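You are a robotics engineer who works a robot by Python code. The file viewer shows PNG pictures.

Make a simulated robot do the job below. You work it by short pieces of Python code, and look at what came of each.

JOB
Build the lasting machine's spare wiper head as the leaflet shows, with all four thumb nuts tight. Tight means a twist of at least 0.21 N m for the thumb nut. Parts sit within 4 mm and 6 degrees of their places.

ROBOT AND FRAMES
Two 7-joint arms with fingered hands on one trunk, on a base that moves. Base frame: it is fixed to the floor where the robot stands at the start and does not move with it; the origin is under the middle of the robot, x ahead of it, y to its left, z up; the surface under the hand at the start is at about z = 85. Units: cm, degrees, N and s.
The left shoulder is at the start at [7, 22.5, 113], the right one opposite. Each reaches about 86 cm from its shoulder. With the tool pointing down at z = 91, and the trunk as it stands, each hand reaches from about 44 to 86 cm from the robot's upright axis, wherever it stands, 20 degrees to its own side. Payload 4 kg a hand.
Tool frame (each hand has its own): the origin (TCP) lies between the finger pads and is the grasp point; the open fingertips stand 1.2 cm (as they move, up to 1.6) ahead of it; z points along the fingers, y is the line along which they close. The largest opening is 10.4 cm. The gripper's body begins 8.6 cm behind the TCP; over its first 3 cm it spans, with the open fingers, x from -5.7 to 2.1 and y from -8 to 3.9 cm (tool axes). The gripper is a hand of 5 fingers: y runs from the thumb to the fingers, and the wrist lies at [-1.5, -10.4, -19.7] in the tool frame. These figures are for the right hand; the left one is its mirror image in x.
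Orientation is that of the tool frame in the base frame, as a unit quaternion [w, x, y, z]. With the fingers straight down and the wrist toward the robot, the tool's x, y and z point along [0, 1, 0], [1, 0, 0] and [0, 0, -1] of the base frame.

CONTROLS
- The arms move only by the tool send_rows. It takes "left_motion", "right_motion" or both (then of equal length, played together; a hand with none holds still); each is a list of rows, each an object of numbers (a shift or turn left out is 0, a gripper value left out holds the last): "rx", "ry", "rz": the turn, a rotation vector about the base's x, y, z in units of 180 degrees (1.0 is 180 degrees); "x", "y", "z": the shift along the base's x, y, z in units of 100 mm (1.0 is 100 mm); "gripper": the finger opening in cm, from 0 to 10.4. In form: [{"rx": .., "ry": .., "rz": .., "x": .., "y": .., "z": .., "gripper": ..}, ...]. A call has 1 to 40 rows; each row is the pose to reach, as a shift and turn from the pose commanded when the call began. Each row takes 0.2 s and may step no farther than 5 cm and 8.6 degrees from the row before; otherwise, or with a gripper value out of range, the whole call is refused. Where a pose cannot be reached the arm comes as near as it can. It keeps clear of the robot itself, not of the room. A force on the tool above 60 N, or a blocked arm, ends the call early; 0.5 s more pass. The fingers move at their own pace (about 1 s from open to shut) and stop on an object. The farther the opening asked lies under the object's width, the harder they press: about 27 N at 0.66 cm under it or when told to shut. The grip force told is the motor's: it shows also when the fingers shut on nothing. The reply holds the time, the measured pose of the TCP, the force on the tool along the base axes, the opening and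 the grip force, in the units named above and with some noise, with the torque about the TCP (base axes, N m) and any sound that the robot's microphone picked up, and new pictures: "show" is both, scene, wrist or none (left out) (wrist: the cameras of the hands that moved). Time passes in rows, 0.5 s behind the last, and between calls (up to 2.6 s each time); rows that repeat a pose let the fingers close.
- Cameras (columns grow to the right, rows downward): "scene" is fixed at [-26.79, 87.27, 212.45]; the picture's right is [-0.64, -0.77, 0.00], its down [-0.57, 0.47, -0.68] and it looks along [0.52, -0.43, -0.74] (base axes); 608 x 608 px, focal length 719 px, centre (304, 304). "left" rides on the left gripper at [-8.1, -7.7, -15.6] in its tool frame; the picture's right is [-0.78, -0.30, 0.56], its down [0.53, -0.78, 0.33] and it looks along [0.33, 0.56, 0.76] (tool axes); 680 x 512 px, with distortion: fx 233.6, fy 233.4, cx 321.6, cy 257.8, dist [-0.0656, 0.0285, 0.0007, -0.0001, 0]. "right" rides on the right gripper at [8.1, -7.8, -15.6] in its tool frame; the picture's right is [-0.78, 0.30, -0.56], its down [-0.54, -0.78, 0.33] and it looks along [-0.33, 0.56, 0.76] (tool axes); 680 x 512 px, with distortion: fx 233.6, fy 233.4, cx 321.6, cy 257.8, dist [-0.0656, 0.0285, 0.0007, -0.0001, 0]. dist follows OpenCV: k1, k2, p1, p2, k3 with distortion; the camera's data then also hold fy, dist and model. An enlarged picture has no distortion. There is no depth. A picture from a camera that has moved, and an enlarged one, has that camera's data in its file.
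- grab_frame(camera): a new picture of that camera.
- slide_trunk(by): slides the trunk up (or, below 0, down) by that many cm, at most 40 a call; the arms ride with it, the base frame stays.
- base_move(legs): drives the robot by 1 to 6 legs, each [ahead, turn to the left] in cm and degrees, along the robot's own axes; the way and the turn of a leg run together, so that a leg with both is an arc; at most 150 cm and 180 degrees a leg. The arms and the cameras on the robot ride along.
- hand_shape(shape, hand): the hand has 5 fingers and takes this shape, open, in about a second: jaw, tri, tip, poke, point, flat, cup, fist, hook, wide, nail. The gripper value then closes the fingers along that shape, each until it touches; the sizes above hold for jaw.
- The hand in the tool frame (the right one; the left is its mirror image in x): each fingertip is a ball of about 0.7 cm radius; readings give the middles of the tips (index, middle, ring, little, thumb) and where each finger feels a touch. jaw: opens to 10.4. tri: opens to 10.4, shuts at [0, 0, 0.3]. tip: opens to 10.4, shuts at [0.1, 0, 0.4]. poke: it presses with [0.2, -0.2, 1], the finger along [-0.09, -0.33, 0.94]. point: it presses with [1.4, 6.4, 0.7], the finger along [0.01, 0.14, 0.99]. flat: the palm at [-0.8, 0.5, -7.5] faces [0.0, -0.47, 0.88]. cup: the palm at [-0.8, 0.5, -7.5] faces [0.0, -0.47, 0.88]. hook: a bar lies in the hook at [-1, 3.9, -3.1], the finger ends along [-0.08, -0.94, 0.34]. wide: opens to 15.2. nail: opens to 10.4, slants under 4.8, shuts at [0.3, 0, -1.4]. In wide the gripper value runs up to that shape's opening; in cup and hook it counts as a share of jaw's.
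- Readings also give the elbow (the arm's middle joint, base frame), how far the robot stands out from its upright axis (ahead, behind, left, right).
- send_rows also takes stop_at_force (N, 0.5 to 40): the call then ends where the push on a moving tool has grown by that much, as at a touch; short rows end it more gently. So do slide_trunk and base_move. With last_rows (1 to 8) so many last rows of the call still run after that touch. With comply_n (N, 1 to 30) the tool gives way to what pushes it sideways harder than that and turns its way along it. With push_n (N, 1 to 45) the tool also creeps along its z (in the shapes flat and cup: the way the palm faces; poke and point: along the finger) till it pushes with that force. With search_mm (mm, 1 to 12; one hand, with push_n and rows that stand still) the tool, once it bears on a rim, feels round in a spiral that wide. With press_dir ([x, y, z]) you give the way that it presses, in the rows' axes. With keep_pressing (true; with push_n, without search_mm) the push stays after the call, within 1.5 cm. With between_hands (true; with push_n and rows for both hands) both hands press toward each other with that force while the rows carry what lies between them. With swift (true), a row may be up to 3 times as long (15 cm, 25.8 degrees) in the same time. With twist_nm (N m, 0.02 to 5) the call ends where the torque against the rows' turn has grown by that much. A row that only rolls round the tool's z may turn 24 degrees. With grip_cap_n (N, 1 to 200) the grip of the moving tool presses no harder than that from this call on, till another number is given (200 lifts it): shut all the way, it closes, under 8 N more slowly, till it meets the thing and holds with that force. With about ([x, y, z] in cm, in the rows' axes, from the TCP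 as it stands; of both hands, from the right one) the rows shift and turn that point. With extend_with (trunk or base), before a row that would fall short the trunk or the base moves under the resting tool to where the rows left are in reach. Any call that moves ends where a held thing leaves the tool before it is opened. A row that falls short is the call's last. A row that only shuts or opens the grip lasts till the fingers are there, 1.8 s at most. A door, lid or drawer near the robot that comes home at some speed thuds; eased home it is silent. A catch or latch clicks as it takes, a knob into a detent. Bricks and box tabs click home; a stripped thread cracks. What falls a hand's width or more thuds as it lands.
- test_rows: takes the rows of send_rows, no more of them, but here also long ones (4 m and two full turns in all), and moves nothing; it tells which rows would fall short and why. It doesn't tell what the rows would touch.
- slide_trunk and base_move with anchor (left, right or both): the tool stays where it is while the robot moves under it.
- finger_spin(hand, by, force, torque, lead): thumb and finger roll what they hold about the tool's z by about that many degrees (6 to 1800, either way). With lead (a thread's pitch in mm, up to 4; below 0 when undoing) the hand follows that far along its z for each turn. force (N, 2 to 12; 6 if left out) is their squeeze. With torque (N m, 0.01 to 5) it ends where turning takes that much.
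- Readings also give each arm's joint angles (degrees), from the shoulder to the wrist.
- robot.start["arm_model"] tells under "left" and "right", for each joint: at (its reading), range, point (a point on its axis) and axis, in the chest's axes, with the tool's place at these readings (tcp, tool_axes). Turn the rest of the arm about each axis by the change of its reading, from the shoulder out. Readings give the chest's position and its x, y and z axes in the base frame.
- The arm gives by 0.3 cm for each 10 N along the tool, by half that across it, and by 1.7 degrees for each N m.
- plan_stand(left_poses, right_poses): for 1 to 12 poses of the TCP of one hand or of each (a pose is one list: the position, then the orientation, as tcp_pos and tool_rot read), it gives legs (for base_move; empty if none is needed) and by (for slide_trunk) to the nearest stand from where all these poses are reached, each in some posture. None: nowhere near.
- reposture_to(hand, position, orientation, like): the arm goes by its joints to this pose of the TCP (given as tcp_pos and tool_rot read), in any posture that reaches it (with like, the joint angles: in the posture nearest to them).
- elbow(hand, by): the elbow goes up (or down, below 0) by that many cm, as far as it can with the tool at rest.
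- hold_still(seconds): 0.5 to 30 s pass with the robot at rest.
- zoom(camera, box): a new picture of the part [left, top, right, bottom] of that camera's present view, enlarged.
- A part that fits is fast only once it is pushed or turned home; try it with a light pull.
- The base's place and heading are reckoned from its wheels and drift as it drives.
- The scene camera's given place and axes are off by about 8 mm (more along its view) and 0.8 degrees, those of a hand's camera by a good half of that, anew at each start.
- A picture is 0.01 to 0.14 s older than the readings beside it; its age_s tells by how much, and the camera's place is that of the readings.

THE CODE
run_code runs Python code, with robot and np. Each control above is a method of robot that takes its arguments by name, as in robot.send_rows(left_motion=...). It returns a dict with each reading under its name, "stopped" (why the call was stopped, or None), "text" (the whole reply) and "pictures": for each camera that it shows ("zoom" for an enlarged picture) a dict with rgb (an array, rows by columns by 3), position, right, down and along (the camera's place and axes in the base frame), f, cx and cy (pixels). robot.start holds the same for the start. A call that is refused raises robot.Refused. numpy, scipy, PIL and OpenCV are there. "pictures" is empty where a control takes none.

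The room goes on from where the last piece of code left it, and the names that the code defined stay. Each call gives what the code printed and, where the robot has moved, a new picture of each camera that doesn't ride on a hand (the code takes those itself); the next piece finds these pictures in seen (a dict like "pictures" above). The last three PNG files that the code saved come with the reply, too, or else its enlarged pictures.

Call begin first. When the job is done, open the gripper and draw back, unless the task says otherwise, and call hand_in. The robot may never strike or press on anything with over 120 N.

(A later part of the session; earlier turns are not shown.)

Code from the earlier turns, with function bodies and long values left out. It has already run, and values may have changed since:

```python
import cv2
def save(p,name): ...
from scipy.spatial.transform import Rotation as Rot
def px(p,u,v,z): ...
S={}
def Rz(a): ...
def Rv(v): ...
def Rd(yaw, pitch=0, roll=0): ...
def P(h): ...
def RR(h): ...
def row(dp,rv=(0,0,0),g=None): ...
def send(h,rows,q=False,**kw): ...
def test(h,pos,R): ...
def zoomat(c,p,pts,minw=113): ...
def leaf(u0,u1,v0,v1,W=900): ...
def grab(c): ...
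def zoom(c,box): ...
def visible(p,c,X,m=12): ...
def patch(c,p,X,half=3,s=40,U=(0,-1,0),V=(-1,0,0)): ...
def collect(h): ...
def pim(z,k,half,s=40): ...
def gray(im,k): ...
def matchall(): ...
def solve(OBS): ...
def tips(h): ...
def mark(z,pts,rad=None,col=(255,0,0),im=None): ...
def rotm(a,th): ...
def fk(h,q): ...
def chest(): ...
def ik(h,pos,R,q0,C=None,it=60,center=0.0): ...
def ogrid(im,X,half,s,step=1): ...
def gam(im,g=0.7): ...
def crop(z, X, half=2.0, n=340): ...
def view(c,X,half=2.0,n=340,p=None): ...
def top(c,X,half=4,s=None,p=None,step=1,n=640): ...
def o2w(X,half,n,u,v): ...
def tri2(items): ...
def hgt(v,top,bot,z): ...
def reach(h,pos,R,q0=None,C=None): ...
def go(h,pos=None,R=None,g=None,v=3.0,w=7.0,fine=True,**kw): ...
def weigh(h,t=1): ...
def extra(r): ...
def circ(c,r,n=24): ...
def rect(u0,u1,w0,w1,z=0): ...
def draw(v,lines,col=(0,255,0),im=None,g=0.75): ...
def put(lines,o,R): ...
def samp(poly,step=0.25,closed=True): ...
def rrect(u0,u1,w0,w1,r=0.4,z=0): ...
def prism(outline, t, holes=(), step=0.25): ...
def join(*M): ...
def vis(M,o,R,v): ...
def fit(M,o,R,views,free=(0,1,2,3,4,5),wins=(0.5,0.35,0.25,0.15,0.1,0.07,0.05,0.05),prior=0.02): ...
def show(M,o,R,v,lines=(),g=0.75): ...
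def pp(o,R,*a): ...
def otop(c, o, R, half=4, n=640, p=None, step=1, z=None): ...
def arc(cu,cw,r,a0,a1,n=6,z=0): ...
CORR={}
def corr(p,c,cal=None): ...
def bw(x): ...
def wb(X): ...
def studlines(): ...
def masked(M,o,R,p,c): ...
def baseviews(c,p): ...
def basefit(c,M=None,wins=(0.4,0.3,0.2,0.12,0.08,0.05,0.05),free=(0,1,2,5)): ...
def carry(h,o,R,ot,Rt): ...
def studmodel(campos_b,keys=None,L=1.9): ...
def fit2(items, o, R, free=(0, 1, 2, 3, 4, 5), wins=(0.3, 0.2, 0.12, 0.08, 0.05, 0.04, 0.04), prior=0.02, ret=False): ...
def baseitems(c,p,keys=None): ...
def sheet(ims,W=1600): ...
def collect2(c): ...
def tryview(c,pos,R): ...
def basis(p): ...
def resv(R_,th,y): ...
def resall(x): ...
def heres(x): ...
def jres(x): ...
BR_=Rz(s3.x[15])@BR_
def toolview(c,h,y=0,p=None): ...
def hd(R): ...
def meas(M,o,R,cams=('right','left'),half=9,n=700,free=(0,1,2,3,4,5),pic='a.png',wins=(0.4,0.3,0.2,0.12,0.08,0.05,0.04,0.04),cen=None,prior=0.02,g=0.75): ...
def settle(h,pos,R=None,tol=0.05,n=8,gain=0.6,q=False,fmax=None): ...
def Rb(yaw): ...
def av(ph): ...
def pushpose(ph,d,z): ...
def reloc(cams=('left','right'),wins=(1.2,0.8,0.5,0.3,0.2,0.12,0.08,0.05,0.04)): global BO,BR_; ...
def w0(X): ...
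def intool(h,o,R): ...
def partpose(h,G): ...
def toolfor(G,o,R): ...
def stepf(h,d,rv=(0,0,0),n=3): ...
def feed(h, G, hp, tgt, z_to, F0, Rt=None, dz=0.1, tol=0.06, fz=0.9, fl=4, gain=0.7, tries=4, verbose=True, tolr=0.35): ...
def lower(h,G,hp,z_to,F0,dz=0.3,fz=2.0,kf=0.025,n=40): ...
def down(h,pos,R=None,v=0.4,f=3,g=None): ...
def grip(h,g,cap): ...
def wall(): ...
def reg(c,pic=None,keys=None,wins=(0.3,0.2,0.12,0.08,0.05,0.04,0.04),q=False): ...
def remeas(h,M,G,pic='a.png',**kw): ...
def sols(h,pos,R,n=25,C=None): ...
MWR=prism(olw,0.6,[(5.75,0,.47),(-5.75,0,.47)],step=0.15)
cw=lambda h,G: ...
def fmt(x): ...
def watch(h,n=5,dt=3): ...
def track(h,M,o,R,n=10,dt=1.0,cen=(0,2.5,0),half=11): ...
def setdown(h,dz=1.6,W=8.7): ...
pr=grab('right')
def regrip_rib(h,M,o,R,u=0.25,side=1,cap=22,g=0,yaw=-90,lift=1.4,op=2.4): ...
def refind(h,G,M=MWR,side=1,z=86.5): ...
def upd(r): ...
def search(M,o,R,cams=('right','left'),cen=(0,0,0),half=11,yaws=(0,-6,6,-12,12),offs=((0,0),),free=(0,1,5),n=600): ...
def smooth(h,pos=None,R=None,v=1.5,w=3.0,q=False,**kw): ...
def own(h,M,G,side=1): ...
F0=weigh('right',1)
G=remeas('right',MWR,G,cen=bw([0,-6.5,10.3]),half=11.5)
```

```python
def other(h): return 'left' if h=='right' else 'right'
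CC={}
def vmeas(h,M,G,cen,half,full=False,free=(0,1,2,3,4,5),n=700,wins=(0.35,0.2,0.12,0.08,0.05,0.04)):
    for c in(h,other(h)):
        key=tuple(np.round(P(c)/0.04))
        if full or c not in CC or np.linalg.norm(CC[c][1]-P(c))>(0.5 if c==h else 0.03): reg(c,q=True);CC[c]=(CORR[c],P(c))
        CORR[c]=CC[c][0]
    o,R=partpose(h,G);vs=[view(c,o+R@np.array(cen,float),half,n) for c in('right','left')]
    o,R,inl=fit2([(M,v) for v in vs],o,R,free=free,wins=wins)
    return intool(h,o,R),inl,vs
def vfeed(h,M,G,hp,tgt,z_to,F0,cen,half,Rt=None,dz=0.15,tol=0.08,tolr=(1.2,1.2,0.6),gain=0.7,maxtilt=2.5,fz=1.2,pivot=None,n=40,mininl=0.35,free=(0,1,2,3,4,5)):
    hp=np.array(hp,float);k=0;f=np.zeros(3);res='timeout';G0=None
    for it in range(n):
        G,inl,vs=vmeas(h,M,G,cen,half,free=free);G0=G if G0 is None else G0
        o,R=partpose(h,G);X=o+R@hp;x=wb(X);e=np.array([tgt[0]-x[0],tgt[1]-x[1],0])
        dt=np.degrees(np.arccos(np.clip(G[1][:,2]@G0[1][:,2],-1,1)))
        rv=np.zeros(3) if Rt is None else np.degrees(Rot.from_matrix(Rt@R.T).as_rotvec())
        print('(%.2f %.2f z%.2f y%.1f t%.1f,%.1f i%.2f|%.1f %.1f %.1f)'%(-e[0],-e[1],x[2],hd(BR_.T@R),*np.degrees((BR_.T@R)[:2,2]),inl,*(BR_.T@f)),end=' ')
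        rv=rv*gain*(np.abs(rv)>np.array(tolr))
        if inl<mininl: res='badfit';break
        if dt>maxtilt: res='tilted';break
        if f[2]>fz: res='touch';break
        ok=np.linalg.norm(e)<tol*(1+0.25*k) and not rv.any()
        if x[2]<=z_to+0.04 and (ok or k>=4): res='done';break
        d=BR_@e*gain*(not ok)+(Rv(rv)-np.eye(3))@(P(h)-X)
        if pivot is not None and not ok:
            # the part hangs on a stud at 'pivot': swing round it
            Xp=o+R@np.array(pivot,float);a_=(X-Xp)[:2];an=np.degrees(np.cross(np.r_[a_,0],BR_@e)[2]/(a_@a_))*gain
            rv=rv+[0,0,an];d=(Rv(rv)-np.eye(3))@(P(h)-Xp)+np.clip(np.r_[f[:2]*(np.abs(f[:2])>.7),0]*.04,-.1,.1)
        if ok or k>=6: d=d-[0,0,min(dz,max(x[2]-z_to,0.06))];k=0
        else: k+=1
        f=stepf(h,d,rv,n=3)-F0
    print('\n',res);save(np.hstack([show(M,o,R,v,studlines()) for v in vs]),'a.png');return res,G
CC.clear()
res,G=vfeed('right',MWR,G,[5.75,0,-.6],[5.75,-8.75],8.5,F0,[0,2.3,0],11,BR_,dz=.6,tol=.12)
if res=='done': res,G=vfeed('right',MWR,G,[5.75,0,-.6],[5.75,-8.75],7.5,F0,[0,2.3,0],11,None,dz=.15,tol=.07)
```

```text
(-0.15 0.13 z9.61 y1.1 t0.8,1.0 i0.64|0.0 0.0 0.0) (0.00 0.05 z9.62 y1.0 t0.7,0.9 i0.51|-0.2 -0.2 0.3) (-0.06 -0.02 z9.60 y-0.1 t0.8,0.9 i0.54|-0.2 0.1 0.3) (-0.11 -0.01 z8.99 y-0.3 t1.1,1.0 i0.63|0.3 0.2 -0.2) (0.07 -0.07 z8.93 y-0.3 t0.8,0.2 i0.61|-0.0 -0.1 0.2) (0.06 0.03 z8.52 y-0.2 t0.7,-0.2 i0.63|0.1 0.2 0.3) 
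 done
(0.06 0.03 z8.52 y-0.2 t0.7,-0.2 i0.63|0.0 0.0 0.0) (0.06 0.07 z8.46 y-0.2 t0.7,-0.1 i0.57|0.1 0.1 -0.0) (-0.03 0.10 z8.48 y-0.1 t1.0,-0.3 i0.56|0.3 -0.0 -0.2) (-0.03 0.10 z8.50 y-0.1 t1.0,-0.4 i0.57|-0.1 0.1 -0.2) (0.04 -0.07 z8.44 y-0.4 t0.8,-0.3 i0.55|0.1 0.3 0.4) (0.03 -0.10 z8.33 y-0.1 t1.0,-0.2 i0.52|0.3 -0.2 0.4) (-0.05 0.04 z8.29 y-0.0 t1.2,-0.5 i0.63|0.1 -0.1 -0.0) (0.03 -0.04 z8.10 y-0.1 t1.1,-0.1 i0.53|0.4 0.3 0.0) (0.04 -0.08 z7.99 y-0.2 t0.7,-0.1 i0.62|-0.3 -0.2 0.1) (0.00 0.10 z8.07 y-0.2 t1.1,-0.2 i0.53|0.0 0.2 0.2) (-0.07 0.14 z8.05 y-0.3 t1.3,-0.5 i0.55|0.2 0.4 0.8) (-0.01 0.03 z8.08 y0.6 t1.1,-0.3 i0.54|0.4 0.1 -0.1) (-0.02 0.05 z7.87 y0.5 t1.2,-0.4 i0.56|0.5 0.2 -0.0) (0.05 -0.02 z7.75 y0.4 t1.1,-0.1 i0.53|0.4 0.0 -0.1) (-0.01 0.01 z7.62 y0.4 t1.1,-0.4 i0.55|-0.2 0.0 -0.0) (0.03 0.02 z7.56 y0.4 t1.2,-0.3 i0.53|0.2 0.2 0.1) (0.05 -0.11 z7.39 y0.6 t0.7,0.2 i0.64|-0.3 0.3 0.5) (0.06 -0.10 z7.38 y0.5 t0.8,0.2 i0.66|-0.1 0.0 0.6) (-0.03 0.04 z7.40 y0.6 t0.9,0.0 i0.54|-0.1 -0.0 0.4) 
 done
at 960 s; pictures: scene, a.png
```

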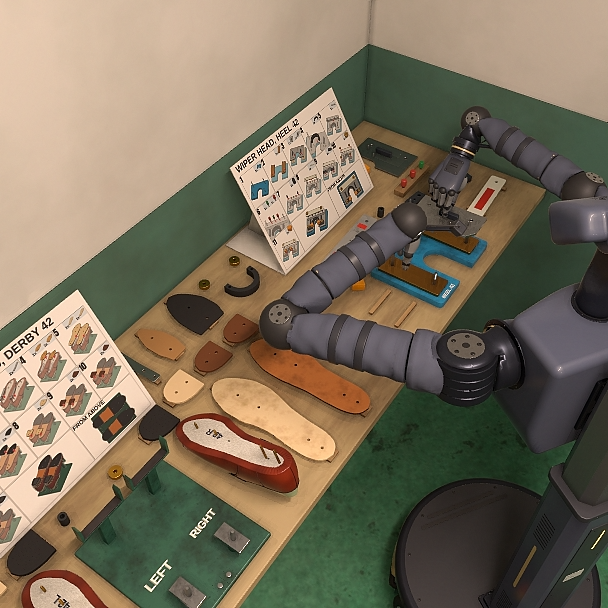

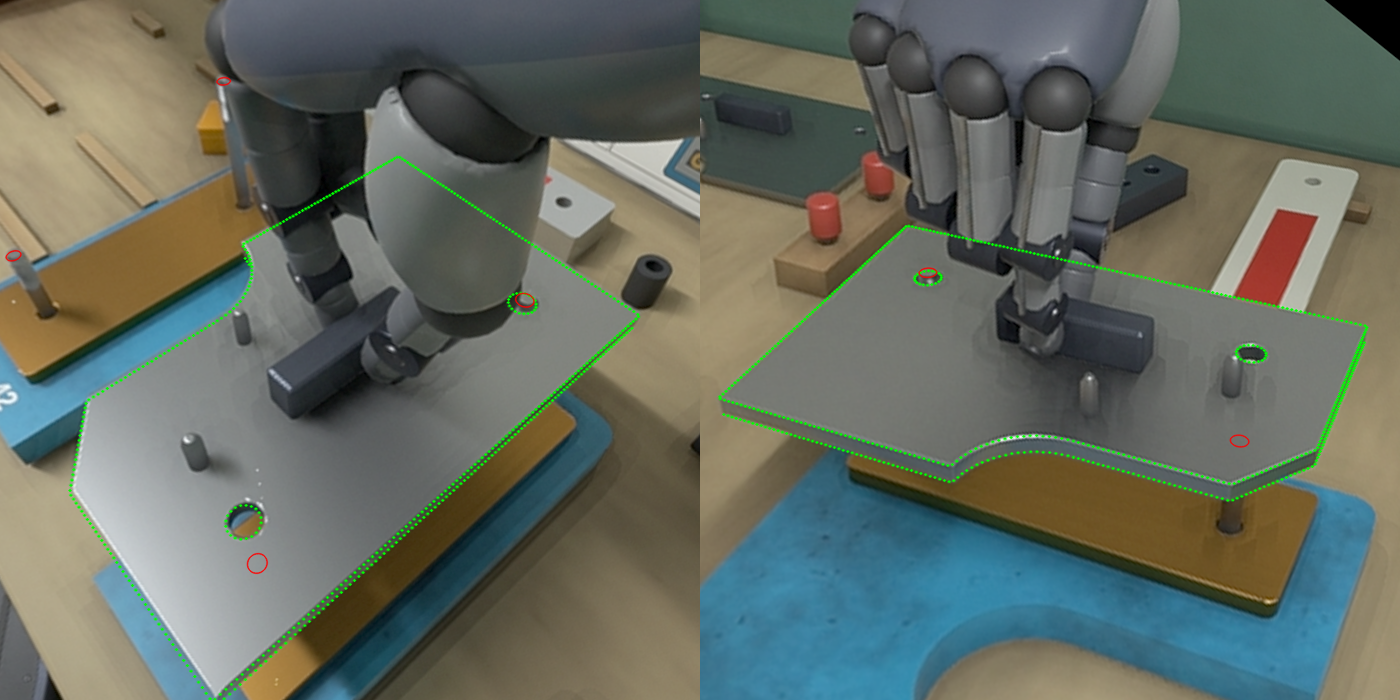

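```python
res,G=vfeed('right',MWR,G,[5.75,0,-.6],[5.75,-8.75],5.3,F0,[0,2.3,0],11,None,dz=.4,tol=.13,maxtilt=4)
if res=='done': res,G=vfeed('right',MWR,G,[-5.75,0,-.6],[-5.75,-8.75],3.9,F0,[0,2.3,0],11,None,dz=.17,tol=.09,pivot=[5.75,0,-.3],maxtilt=3)
```

```text
(-0.03 0.04 z7.42 y0.6 t0.7,0.2 i0.52|0.0 0.0 0.0) (0.04 0.01 z6.97 y0.5 t0.6,0.1 i0.58|0.3 0.3 -0.3) (0.01 0.05 z6.51 y0.7 t0.7,0.0 i0.63|-0.0 -0.1 0.3) (-0.01 0.13 z6.19 y0.6 t0.5,0.0 i0.61|-0.1 -0.1 0.4) (-0.03 -0.04 z6.17 y0.7 t0.7,-0.1 i0.58|0.3 -0.1 0.0) (0.01 -0.06 z5.66 y0.7 t0.7,-0.0 i0.66|-0.1 0.3 -0.0) (-0.05 0.14 z5.37 y1.3 t0.7,-0.5 i0.52|0.1 0.0 0.2) (-0.12 -0.01 z5.30 y1.4 t1.7,-0.4 i0.51|0.1 0.4 0.0) 
 done
(-0.11 -0.30 z5.63 y1.4 t1.7,-0.4 i0.51|0.0 0.0 0.0) (-0.03 -0.10 z5.59 y1.2 t1.1,-0.3 i0.54|0.2 0.3 -0.0) (-0.01 -0.11 z5.40 y0.7 t1.1,0.0 i0.60|0.1 0.5 0.3) (-0.03 -0.05 z5.44 y-0.2 t1.2,0.4 i0.61|0.4 0.0 0.6) (-0.08 0.03 z5.23 y-0.7 t1.2,0.2 i0.63|-0.2 0.1 0.2) (-0.09 0.02 z5.24 y-0.6 t1.3,0.2 i0.65|0.0 0.3 0.1) (-0.12 0.08 z5.11 y-0.7 t1.5,-0.1 i0.53|-0.2 0.0 0.1) (-0.03 -0.20 z5.11 y0.3 t1.6,0.3 i0.66|0.6 0.3 -0.1) (-0.10 0.22 z5.22 y-1.0 t1.9,-0.1 i0.54|-0.2 0.6 -0.0) (-0.09 0.03 z5.16 y-0.5 t1.8,0.3 i0.64|0.1 0.1 0.2) (-0.08 0.02 z4.98 y-0.2 t1.6,0.1 i0.52|0.1 -0.1 0.4) (-0.01 -0.09 z4.75 y-0.2 t1.5,0.6 i0.66|0.0 -0.2 -0.1) (-0.01 -0.05 z4.60 y-0.5 t1.6,0.6 i0.60|-0.3 0.1 -0.3) (-0.03 -0.04 z4.39 y-0.4 t1.4,0.6 i0.56|0.1 -0.0 0.0) (-0.06 -0.11 z4.18 y-0.1 t1.5,0.6 i0.62|0.2 0.4 -0.1) (-0.17 0.05 z4.35 y-0.4 t1.5,0.8 i0.63|0.0 -0.0 0.0) (-0.16 0.06 z4.33 y-0.5 t1.4,0.8 i0.61|0.3 -0.0 0.5) (-0.17 0.06 z4.33 y-0.5 t1.3,0.8 i0.61|0.1 -0.0 0.0) (-0.01 -0.13 z4.23 y0.6 t1.4,-0.3 i0.48|-0.1 0.7 0.2) (-0.03 -0.15 z3.99 y0.4 t1.3,0.0 i0.59|0.3 0.1 0.1) (-0.08 -0.06 z4.06 y0.3 t1.1,-0.1 i0.49|0.1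 0.4 0.4) (0.03 -0.06 z3.81 y-0.5 t1.4,0.6 i0.65|0.2 0.2 0.0) 
 done
at 981 s; pictures: scene, a.png
```

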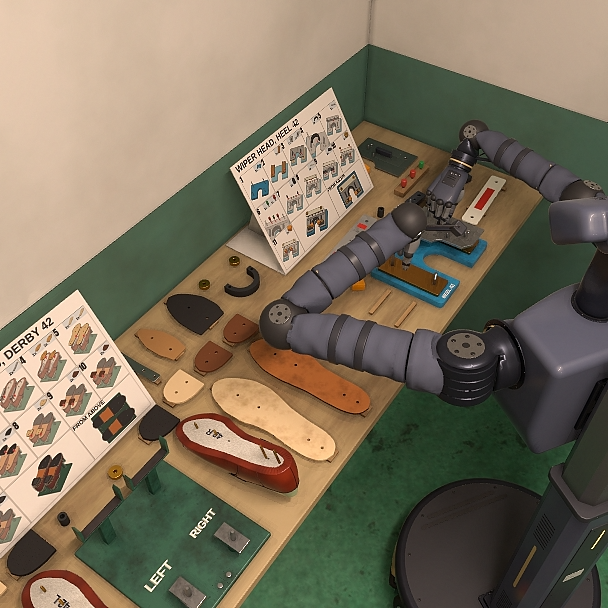

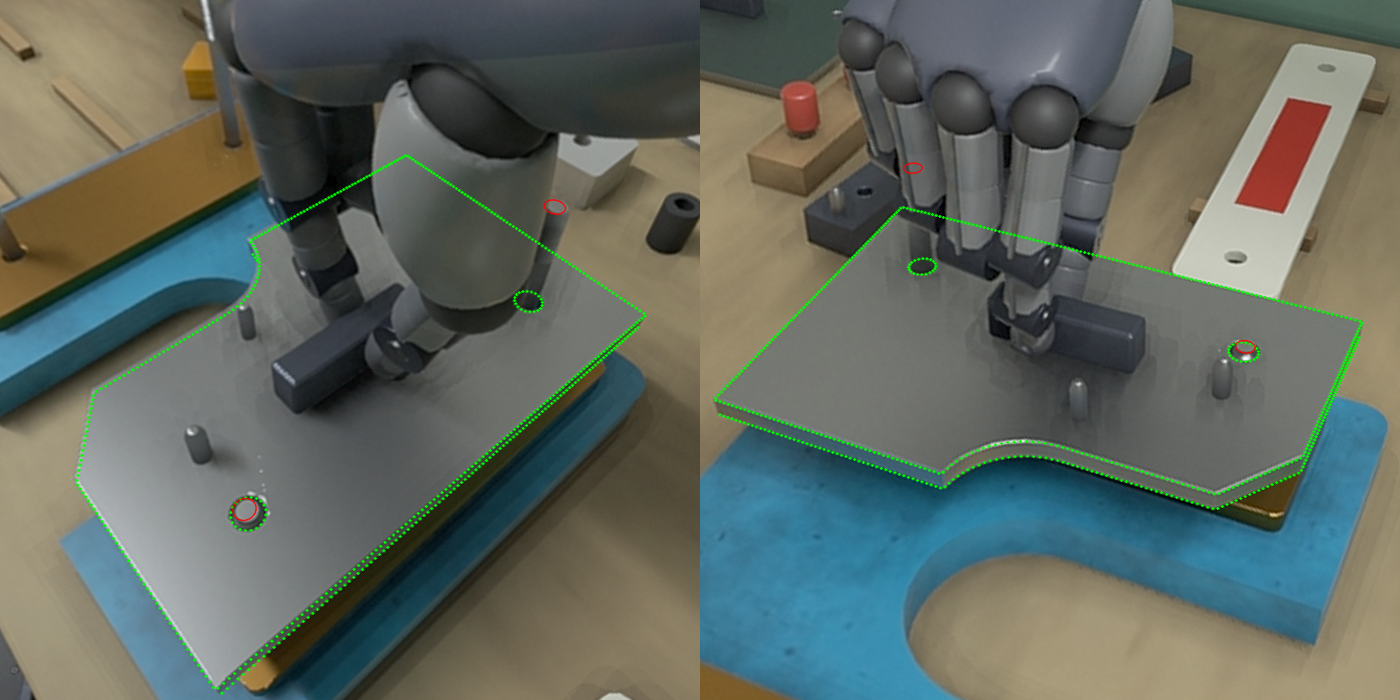

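```python
res=lower('right',G,[0,0,-.6],0.6,F0,kf=.04,fz=5);weigh('right',.5)
send('right',[row([0,0,0],g=2.4)]*2,q=True)
send('right',[row([0,0,z]) for z in(.5,1,2,3.5,5,7,9,11)],stop_at_force=5)
reg('right',q=True);reg('left',q=True)
o_,R_,vs=meas(MWR,bw([0,-8.75,1.4]),BR_,cen=bw([0,-6.5,1.4]),half=11)
```

```text
touch (-0.09 -8.88 z3.53|-0.2 0.1 0.2) (-0.02 -8.82 z3.23|-0.0 0.4 0.1) (-0.02 -8.85 z2.84|0.1 -0.1 0.3) (-0.01 -8.76 z2.55|-0.2 -0.2 -0.2) (-0.09 -8.78 z2.42|0.2 0.1 0.1) (-0.06 -8.84 z1.89|0.1 -0.0 0.1) (-0.08 -8.79 z1.68|0.0 0.2 0.1) (-0.10 -8.85 z1.35|-0.0 0.2 0.7) (-0.06 -8.94 z1.10|0.4 0.3 0.3) (0.07 -8.79 z0.86|0.1 -0.2 1.6) (0.04 -8.77 z0.81|1.3 -1.3 6.7)
mean F [2.24, -0.11, -0.18] T [-0.04, 0.0, 0.0] gap 0.32 touch [[0.08, 0.45, 0.4], None, None, None, [0.08, -0.75, 0.28]]
R t998 p [ 56.04 -26.46 100.58] yaw 105.0 z [ 0.001  0.081 -0.997] F [0.1, 0.1, 0.6] T [-0.01, 0.03, -0.04] gap 2.2 gf 0.1 stop: None
o [ 0.02 -8.76  1.44] yaw -0.35 tilt [-0.13  0.26] 0.61
at 998 s; pictures: scene, a.png
```

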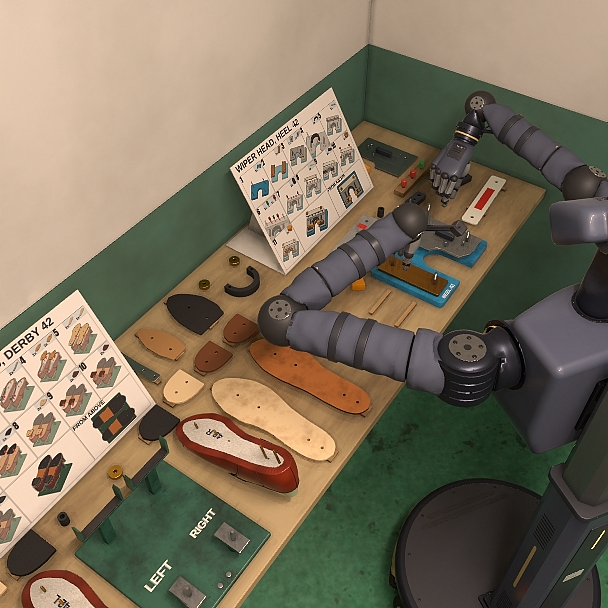

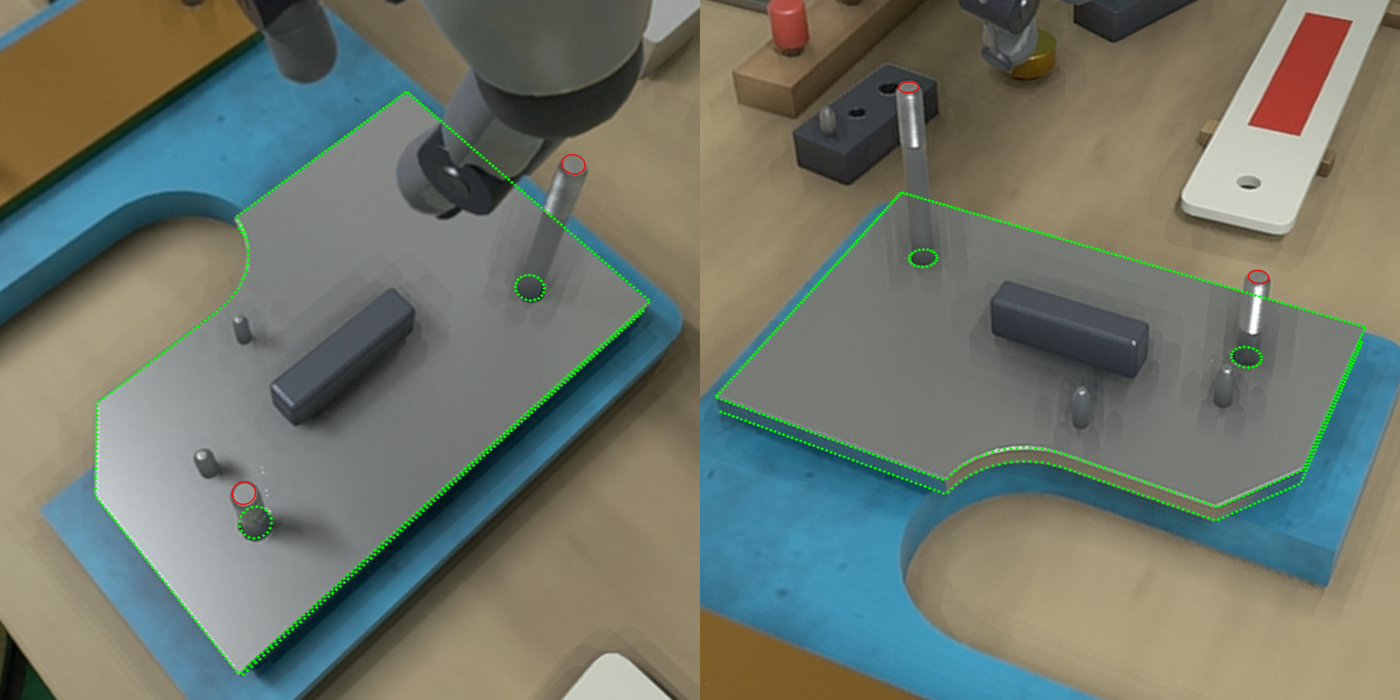

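```python
import pickle
go('left',[46,10,104],Rd(-20),fine=False)
go('right',[62,-32,108],Rd(40),fine=False)
go('right',[70,-46,108],Rd(5),fine=False);print(S['right_joint angles'],wall())
pr=grab('right');save(pr,'b.png')
save(otop('right',bw([26,-24,-1]),BR_,22,1100,pr,step=2,z=[26,-24,0]),'a.png')
```

```text
L t999 p [ 45.94  10.07 103.97] yaw -19.8 z [-0.007 -0.005 -1.   ] F [-0.8, 0.6, -1.4] T [-0.01, 0.0, -0.02] gap 2.44 gf 0.1 stop: None
R t1002 p [ 62.07 -31.88 107.91] yaw 39.8 z [-0.008  0.002 -1.   ] F [-0.2, 0.3, -0.9] T [-0.02, 0.03, -0.01] gap 2.2 gf 0.2 stop: None
NOT MOVED: right hand would fall short: row 5, 6 (row 5: the arm is stretched; short by 1.6 cm and 3.0 degrees; no clear posture reaches the last pose from here; it does with the base 10.0 cm ahead and 0.0 to the left; it does with the tool turned by [3.0, -30.0, 0.0] degrees about the base axes; with extend_with the robot looks for a place from which the rows are in reach)
right fingertips at the last pose,
Traceback (most recent call last):
  File "code94", line 5, in <module>
    go('right',[70,-46,108],Rd(5),fine=False);print(S['right_joint angles'],wall())
    ~~^^^^^^^^^^^^^^^^^^^^^^^^^^^^^^^^^^^^^^^
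  File "code23", line 10, in go
    if not t['text'].startswith('every'): print('NOT MOVED:',t['text'][:400]);raise RuntimeError('reach')
                                                                              ^^^^^^^^^^^^^^^^^^^^^^^^^^^
RuntimeError: reach
at 1002 s; pictures: scene
```

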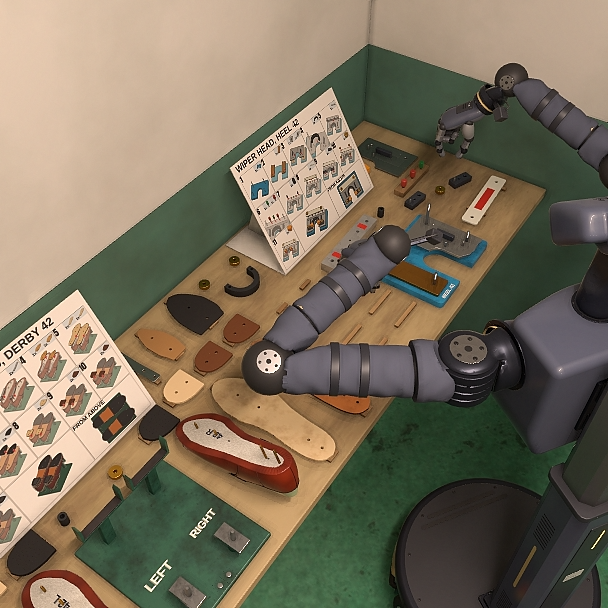

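```python
go('right',[68,-42,106],Rd(-15,10),fine=False);print(S['right_joint angles'],wall())
pr=grab('right')
save(otop('right',bw([26,-24,-1]),BR_,22,1100,pr,step=2,z=[26,-24,0]),'a.png')
go('left',[28,24,104],Rd(-10,35),fine=False)
save(np.hstack([grab('left')['rgb'],pr['rgb']]),'b.png')
```

```text
R t1004 p [ 67.97 -42.11 106.13] yaw -14.8 z [ 0.17  -0.048 -0.984] F [0.4, -0.6, -0.7] T [-0.03, 0.0, -0.04] gap 2.2 gf 0.0 stop: None
[99.4, 26.5, -90.0, 58.2, 70.3, -57.2, 34.3] (np.float64(28.1), np.float64(25.0))
NOT MOVED: left hand would fall short: row 1, 2, 3, 4, 5, 6, 7, 8 (row 1: joint 4 at its end (1 is at the shoulder); short by 1.7 cm and 3.0 degrees; the last pose is in reach with the trunk moved by -25.0 cm; with extend_with the robot looks for a place from which the rows are in reach)
left fingertips at the last pose, as now bent (base frame): [[29.7, 22.9, 104.8], [30.1, 24.6, 104.8], [30.1, 26.3, 105.2]
Traceback (most recent call last):
  File "code95", line 5, in <module>
    go('left',[28,24,104],Rd(-10,35),fine=False)
    ~~^^^^^^^^^^^^^^^^^^^^^^^^^^^^^^^^^^^^^^^^^^
  File "code23", line 10, in go
    if not t['text'].startswith('every'): print('NOT MOVED:',t['text'][:400]);raise RuntimeError('reach')
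                                                                              ^^^^^^^^^^^^^^^^^^^^^^^^^^^
RuntimeError: reach
at 1004 s; pictures: scene, a.png
```

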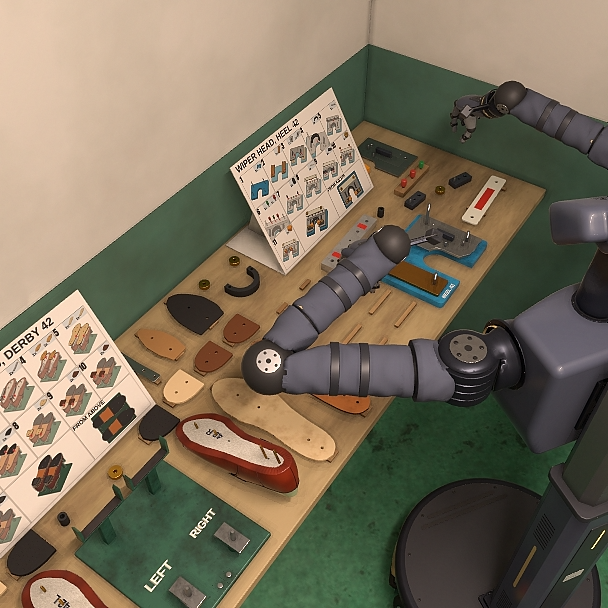

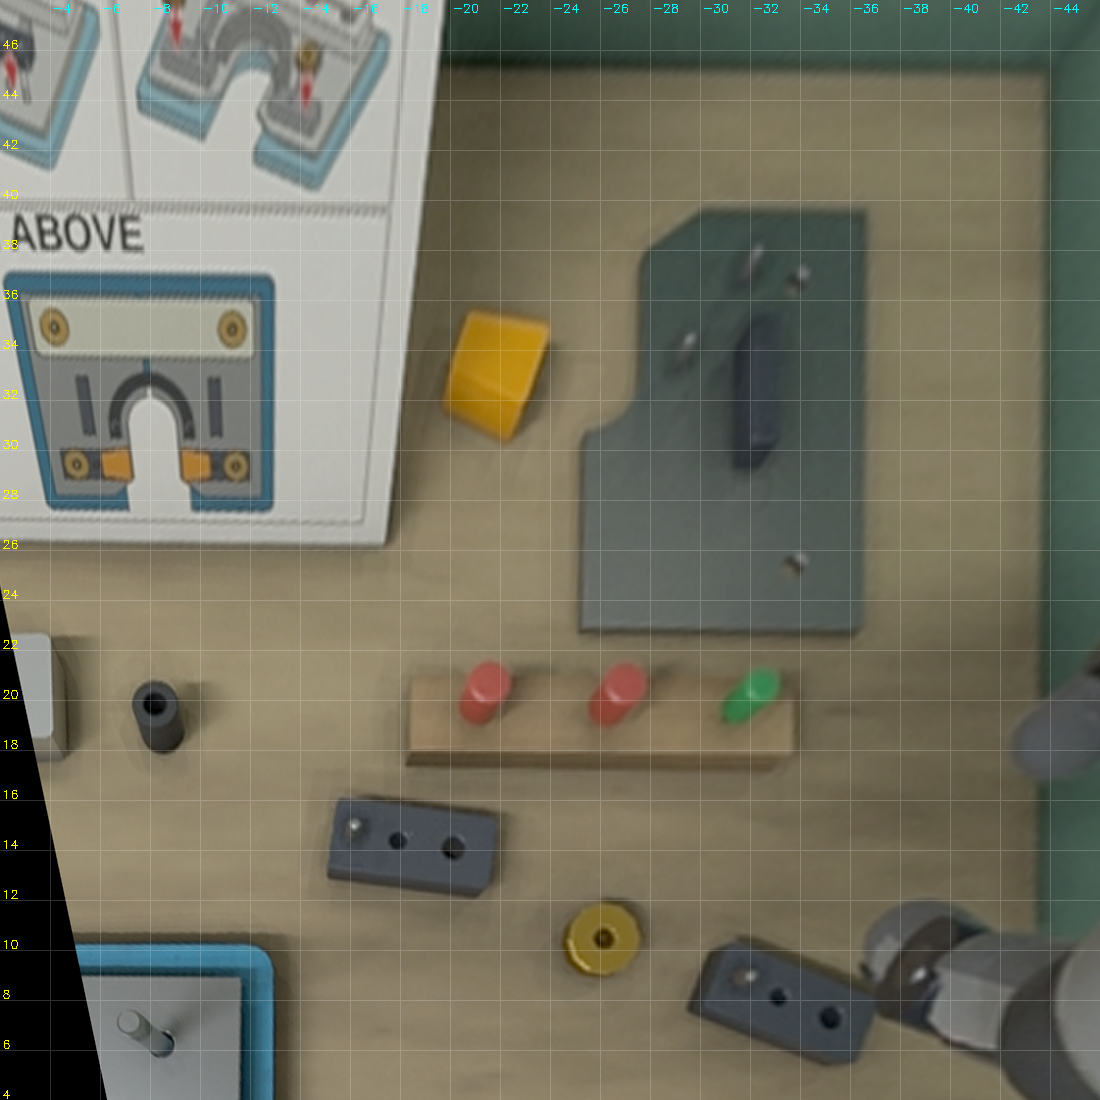

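```python
go('right',[50,-42,106],Rd(20),fine=False)
go('left',[38,36,100],Rd(-125),fine=False);print(S['left_joint angles'])
pl=grab('left');print(pl['position'])
c,Rc=chest()
box=lambda x0,x1,y0,y1,z: c+rect(x0,x1,y0,y1,z)@Rc.T
im=draw(pl,[np.vstack([np.linspace(a,b,10) for a,b in zip(L[:-1],L[1:])]) for L in [box(-10,15,-15,15,z) for z in(-30,-20)]])
save(cv2.resize(im,None,fx=1.6,fy=1.6,interpolation=cv2.INTER_CUBIC),'a.png')
sc=grab('scene');z=zoom('scene',[380,280,608,508]);save(draw(z,[box(-10,15,-15,15,zz) for zz in(-30,-20)]),'b.png')
```

```text
R t1005 p [ 49.85 -41.95 106.08] yaw 20.0 z [ 0.002 -0.004 -1.   ] F [-0.2, 0.3, 0.7] T [0.03, -0.01, 0.0] gap 2.2 gf 0.0 stop: None
L t1009 p [ 37.99  35.99 100.02] yaw -125.0 z [ 0.001 -0.011 -1.   ] F [-0.5, 0.2, -0.4] T [0.01, 0.03, 0.03] gap 2.44 gf 0.2 stop: None
[85.1, 108.5, -77.2, 109.3, 131.5, -104.9, -98.3]
[ 36.06588813  47.92924811 115.94259882]
at 1009 s; pictures: scene, a.png, b.png
```

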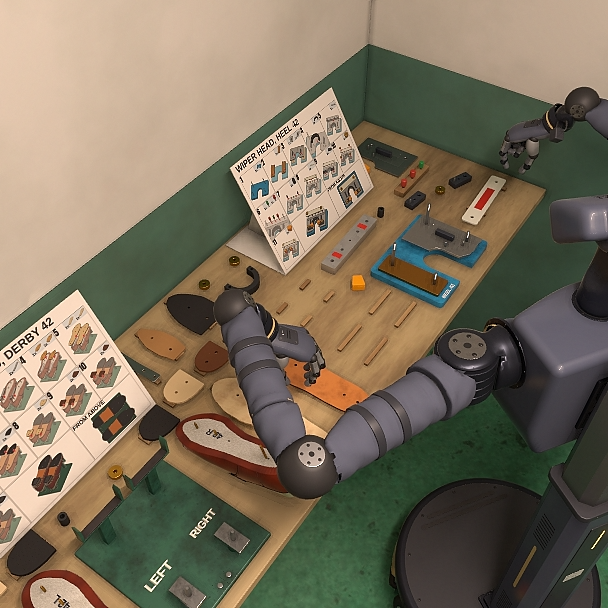

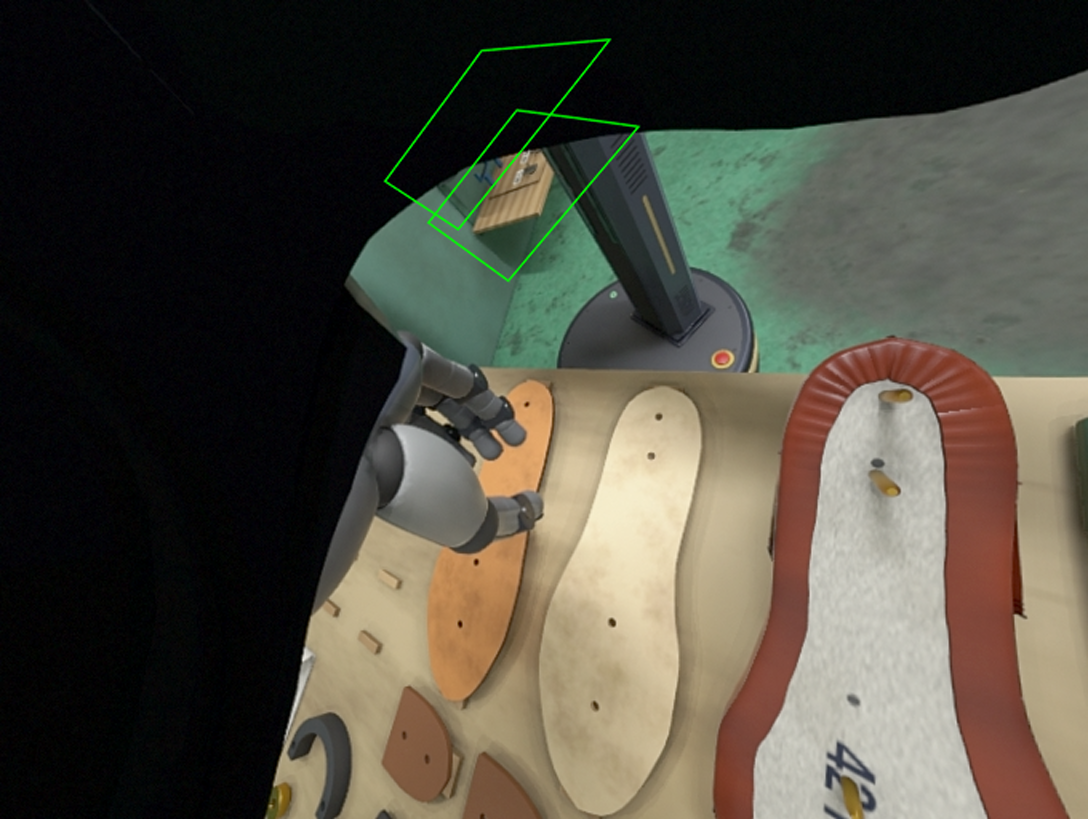

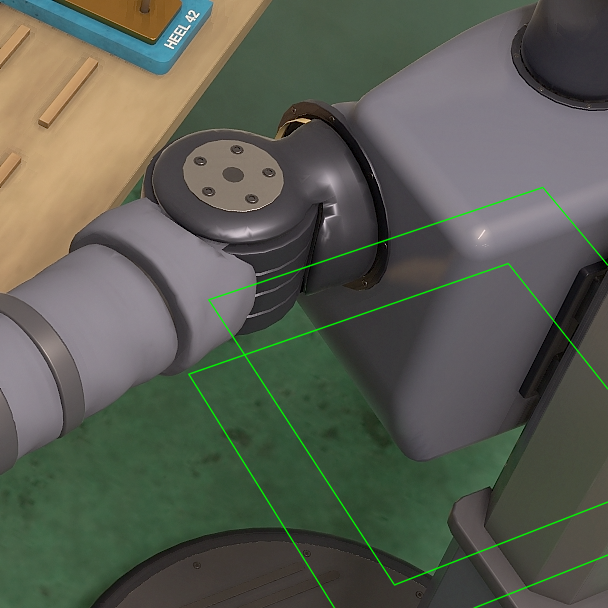

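```python
print('other bench',wb(px(pl,475/1.6,233/1.6,85)).round(0),wb(px(pl,540/1.6,215/1.6,85)).round(0))
go('left',[50,18,104],Rd(-30),fine=False)
x0,y0,h0=S['robot x, y, heading'];print(wb([x0,y0,0]))
qn={'left':[85,35,-75,95,85,-70,0],'right':[85,35,-75,95,85,-70,0]}
def marg(h,b,yaw,C,pitch=0,roll=0):
    q,e,m,el=ik(h,bw(b),Rd(hd(BR_)+yaw,pitch,roll),qn[h],C,center=1,it=45)
    return ('%3d'%m if e<.1 else '  -')+('w' if h=='right' and wb(el)[1]<-36 else ' ')
tasks=[('wipL pick','left',[31.3,-31.7,0],-90),('wipL pickR','right',[31.3,-31.7,0],-90),('pad2 L','left',[32.5,-21.5,0],-60),('pad2 R','right',[32.5,-21.5,0],-15),('pinG R','right',[19.5,-31,3],-20),('pinG L','left',[19.5,-31,3],-40),('nut L','left',[42,30,-.5],0),('band','left',[34,33,-.5],0),('wipL put','left',[.2,6.7,3],-90),('bar R','right',[5.75,0,10],0),('bar L','left',[5.75,0,10],0),('FL L','left',[-5.75,8.75,6],0),('FR R','right',[-5.75,-8.75,6],0),('batten','left',[0,28,0],20),('batten2','left',[0,28,0],-160)]
print(' '*16+' '.join('%-9s'%t[0][:9] for t in tasks))
for adv,turn,zc in[(0,0,112),(10,0,112),(14,0,112),(14,0,120),(18,0,120),(14,10,118),(18,10,118)]:
    hh=h0+turn;C=(np.array([x0+adv*np.cos(np.radians(hh)),y0+adv*np.sin(np.radians(hh)),zc]),Rz(hh))
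    print('%2d %3d %3d     '%(adv,turn,zc),'      '.join(marg(h,b,y,C) for _,h,b,y in tasks))
```

```text
other bench [-36.  28.  -2.] [-35.  40.  -2.]
L t1012 p [ 50.11  17.92 104.  ] yaw -29.7 z [-0.    -0.007 -1.   ] F [1.2, -1.4, -0.8] T [-0.02, -0.02, 0.03] gap 2.44 gf 0.0 stop: None
[-46.10649238  33.81129772 -87.16144682]
                wipL pick wipL pick pad2 L    pad2 R    pinG R    pinG L    nut L     band      wipL put  bar R     bar L     FL L      FR R      batten    batten2  
 0   0 112        -         -         -         -         -         -        35        46        40        43        20        20        40         9        28 
10   0 112        -         -         -         -         9         -        47        43        19        36        20        18        18         -        18 
14   0 112        -         -         -         -        43         -        45        35        11        28        21        13        10         -        10 
14   0 120        -         -         -         -        41         -        53        39        14        27        18         8        11         -        15 
18   0 120        -         -         -         -        49         -        50        31         7        20        18         0         4         -         8 
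14  10 118        -         -         -         -        59         -        48        43        23        17        17        12         3         0        20 
18  10 118        -         -         -        43        59         -        45        35        16         9        16         7         -         -        12
at 1012 s; pictures: scene
```

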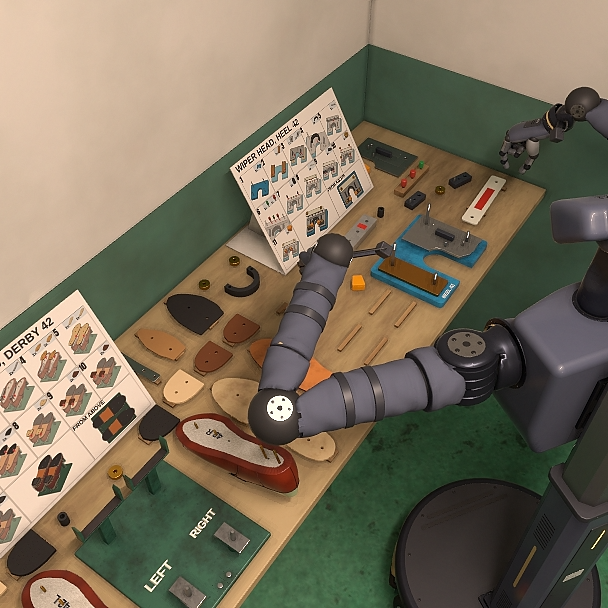

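```python
def Cb(u,w,hr,zc): p=bw([u,w,0]);return (np.array([p[0],p[1],zc]),Rz(hd(BR_)+hr))
def marg(h,b,yaw,C,pitch=0,roll=0):
    q,e,m,el=ik(h,bw(b),Rd(hd(BR_)+yaw,pitch,roll),qn[h],C,center=1,it=45)
    return ('%3d'%m if e<.1 else '  -')+('w' if h=='right' and wb(el)[1]<-35 else ' ')
W_=[31.3,-31.7,0]
tasks=[('L-90',('left',W_,-90),0),('L-90r20',('left',W_,-90),20),('R-90',('right',W_,-90),0),('R-90r25',('right',W_,-90),25),('R0',('right',W_,0),0),('L0',('left',W_,0),0),('pad2R',('right',[32.5,-21.5,0],-15),0),('pinG',('right',[19.5,-31,3],-10),0),('barR',('right',[5.75,0,10],0),0),('FL L',('left',[-5.75,8.75,6],-30),0),('FR R',('right',[-5.75,-8.75,6],30),0),('batL',('left',[0,22,0],0),0),('batR',('right',[0,20,0],60),0),('wipPut',('left',[.2,6.7,3],-90),0)]
print(Rd(-90,0,20)[:,2])
print(' '*18+' '.join('%-7s'%t[0][:7] for t in tasks))
for u,w,hr,zc in[(-42,5,0,113),(-42,5,-15,113),(-38,5,0,116),(-38,8,-15,116),(-34,10,-15,118),(-34,5,-15,118),(-34,5,-35,118),(-30,12,-35,118),(-30,10,-20,118),(-30,12,-50,118),(-27,16,-45,120)]:
    C=Cb(u,w,hr,zc);print('%3d %3d %3d %3d  '%(u,w,hr,zc),'    '.join(marg(*t,C,0,r) for _,t,r in tasks))
```

```text
[ 0.34202014  0.         -0.93969262]
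                  L-90    L-90r20 R-90    R-90r25 R0      L0      pad2R   pinG    barR    FL L    FR R    batL    batR    wipPut 
-42   5   0 113     -       -       -      25      54w      -      50      48w     21       1       -w      3      32      30 
-42   5 -15 113     -       -       -      21      14       -      20      49w     32       -       6w      -      15      17 
-38   5   0 116     -       -      19      21w     61w      -      49w     39w     14       -       -w      -      31      22 
-38   8 -15 116     -       -       -      33      39       -      35      52w     23       -       -w      -      21      12 
-34  10 -15 118     -       -       -      29      53w      -      44      48w     14       -       -w      -      25       7 
-34   5 -15 118     -       -      14      24      51w      -      40      44w     18       -       -w      -      16       4 
-34   5 -35 118    11      38       -       -       -      20       -      39w     17       -       7w      -       -       - 
-30  12 -35 118     -      24       -      17      21       -      18      50w     20       -       1w      -      12       - 
-30  10 -20 118     -       -      24      26      52w      -      43      44w     10       -       -w      -      21       - 
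-30  12 -50 118    46      53       -       -       -      32       -      26      17       -      12w      -       1       - 
-27  16 -45 120    22      35       -       3       -       -       5      40      19       -       6w      -      14       -
at 1012 s; pictures: none, as the robot has not moved
```

```python
def rw(x,y,z):
    x0,y0,h0=S['robot x, y, heading'];return np.array([x0,y0,0])+Rz(h0)@[x,y,z]
def Rr(yaw,*a): return Rd(S['robot x, y, heading'][2]+yaw,*a)
def bodypts():
    x0,y0,h0=S['robot x, y, heading'];pts=[]
    for h in('left','right'):
        sx=1 if h=='right' else -1
        pts+=[np.array(S[h+'_elbow'])]+[P(h)+RR(h)@np.array(v)*1. for v in([-1.5*sx,-10.4,-19.7],[0,2,-4],[8.1*sx,-7.8,-15.6])]
        pts+=[rw(7,-22.5*sx,S['chest position'][2])]
    return (np.array(pts)-[x0,y0,0])@Rz(h0)
def standb():
    x0,y0,h0=S['robot x, y, heading'];b=wb([x0,y0,0]);return np.array([b[0],b[1],h0-hd(BR_)])
def legs_to(u,w,hr,back=False):
    s=standb();d=np.array([u-s[0],w-s[1]]);a=np.degrees(np.arctan2(d[1],d[0]));L=np.linalg.norm(d)
    if back: a+=180;L=-L
    wr=lambda x:(x+180)%360-180
    return [[0,float(wr(a-s[2]))],[float(L),0],[0,float(wr(hr-a))]]
def sweep(legs):
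    s=standb();B=bodypts();wmin=99;leafmin=99
    for a,t in legs:
        for i in range(20):
            s[2]+=t/40;s[:2]+=a/20*np.array([np.cos(np.radians(s[2])),np.sin(np.radians(s[2]))]);s[2]+=t/40
            Q=B@Rz(s[2]).T+[s[0],s[1],0];wmin=min(wmin,Q[:,1].min()+44.5)
            leafmin=min(leafmin,(np.minimum(26+(Q[:,2]-85.2)*.54,45)-Q[:,0]).min())
    print('end',s.round(1),'wall %.0f leaflet %.0f (to joint middles)'%(wmin,leafmin),'lowest',B[:,2].min().round(0))
upd(robot.slide_trunk(by=4))
go('right',rw(41,-8,108),Rr(40),fine=False);go('left',rw(42,24,108),Rr(-20),fine=False)
print(bodypts().round(0),S['stands out'],S['chest position'])
legs=legs_to(-38,10,-12);print(legs);sweep(legs)
```

```text
R t1016 p [ 36.48 -20.62 108.06] yaw 21.3 z [ 0.002 -0.008 -1.   ] F [-0.5, 0.1, 0.5] T [0.01, -0.03, 0.01] gap 2.2 gf 0.0 stop: None
L t1017 p [ 47.49   9.4  107.99] yaw -38.4 z [-0.003  0.001 -1.   ] F [0.4, -0.1, -0.7] T [-0.02, -0.02, -0.01] gap 2.44 gf 0.0 stop: None
[[ 17.  54. 118.]
 [ 33.  29. 128.]
 [ 44.  23. 112.]
 [ 32.  19. 124.]
 [  7.  22. 119.]
 [ 29. -46. 124.]
 [ 34. -16. 128.]
 [ 42.  -7. 112.]
 [ 30.  -7. 124.]
 [  7. -22. 119.]] [48.4, 27.0, 61.1, 52.9] [0.0, -0.03, 118.86]
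[[0, -36.82210881384552], [25.15339177614409, 0], [0, 59.19899636738603]]
end [-38.  10. -12.] wall -0 leaflet 25 (to joint middles) lowest 112.0
at 1017 s; pictures: scene
```

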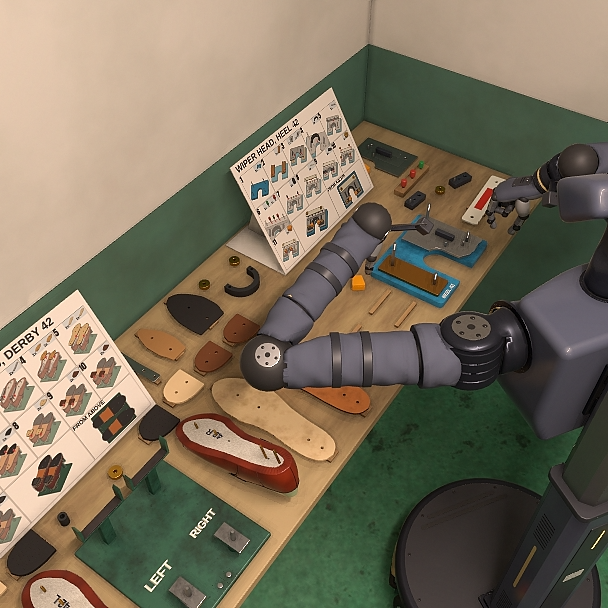

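```python
for u,w,hr,zc in[(-37,14,-12,116),(-37,16,-15,116),(-35,16,-12,116),(-35,18,-15,116)]:
    C=Cb(u,w,hr,zc);print('%3d %3d %3d %3d  '%(u,w,hr,zc),'    '.join(marg(*t,C,0,r) for _,t,r in tasks))
go('left',rw(40,36,108),Rr(-20),fine=False)
go('right',rw(46,6,108),Rr(25),fine=False)
r=upd(robot.elbow(hand='right',by=-10));extra(r)
print(bodypts().round(0),S['right_joint angles'])
legs=legs_to(-36.5,15,-12);print(legs);sweep(legs)
```

```text
-37  14 -12 116     -       -       -      34      39       -      47      56w     14       -       -w      -      28      18 
-37  16 -15 116     -       -       -      39      25       -      42      56w     16       -       0w      -      29      18 
-35  16 -12 116     -       -       -      33      45       -      52      54w     10       -       -w      -      23      17 
-35  18 -15 116     -       -       -      38      33       -      48      57w     11       1       -w      -      23      17 
L t1018 p [ 49.61  21.6  108.26] yaw -38.4 z [-0.002 -0.001 -1.   ] F [0.0, -0.2, 0.3] T [0.02, 0.0, 0.0] gap 2.44 gf 0.0 stop: None
R t1020 p [ 45.78  -8.81 107.94] yaw 6.6 z [ 0.002  0.009 -1.   ] F [-0.1, 0.3, -0.2] T [-0.01, 0.0, 0.03] gap 2.2 gf 0.0 stop: None
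[[  4.  55. 120.]
 [ 31.  41. 128.]
 [ 42.  35. 112.]
 [ 30.  31. 124.]
 [  7.  22. 118.]
 [ 40. -29. 117.]
 [ 37.   0. 128.]
 [ 48.   7. 112.]
 [ 36.  10. 124.]
 [  7. -22. 118.]] [86.5, 14.6, -69.0, 112.1, 59.2, -95.5, 64.7]
[[0, -28.570767976063195], [21.122254089182984, 0], [0, 50.94765552960371]]
end [-36.5  15.  -12. ] wall 11 leaflet 22 (to joint middles) lowest 112.0
at 1021 s; pictures: scene
```

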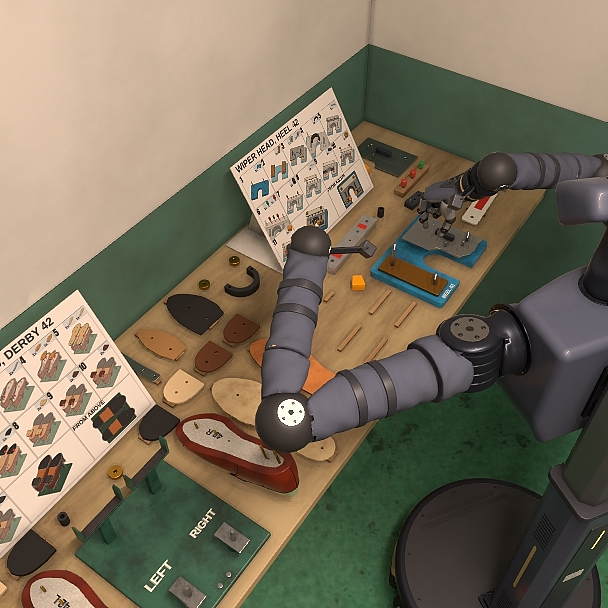

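```python
def drive(legs):
    r=upd(robot.base_move(legs=legs));extra(r);print(standb().round(1),r['stopped']);CC.clear()
    if r['stopped']: raise RuntimeError('base stopped')
drive(legs)
go('left',bw([10,30,18]),Rb(-25),fine=False)
go('right',bw([6,-8,18]),Rb(15),fine=False);print(wall())
save(np.hstack([grab('left')['rgb'],grab('right')['rgb']]),'a.png')
reloc(('left','right'))
```

```text
[-37.2  14.6 -10.7] None
L t1028 p [ 55.2   11.78 105.26] yaw -9.1 z [ 0.     0.006 -1.   ] F [-0.5, 0.2, 0.8] T [0.0, 0.02, 0.0] gap 2.44 gf 0.1 stop: None
R t1030 p [ 61.68 -25.6  105.05] yaw 30.8 z [-0.004  0.005 -1.   ] F [0.4, 0.3, 0.6] T [-0.01, -0.01, -0.01] gap 2.2 gf 0.1 stop: None
(np.float64(7.3), np.float64(32.6))
reloc left o [-0.06 -0.    0.03] yaw 0.67 tilt [0. 0.] 0.73 5
reloc right o [-0.03  0.18  0.06] yaw 0.45 tilt [0. 0.] 0.75 8
BO [ 53.75 -19.77  87.16] 16.44
at 1030 s; pictures: scene, a.png
```

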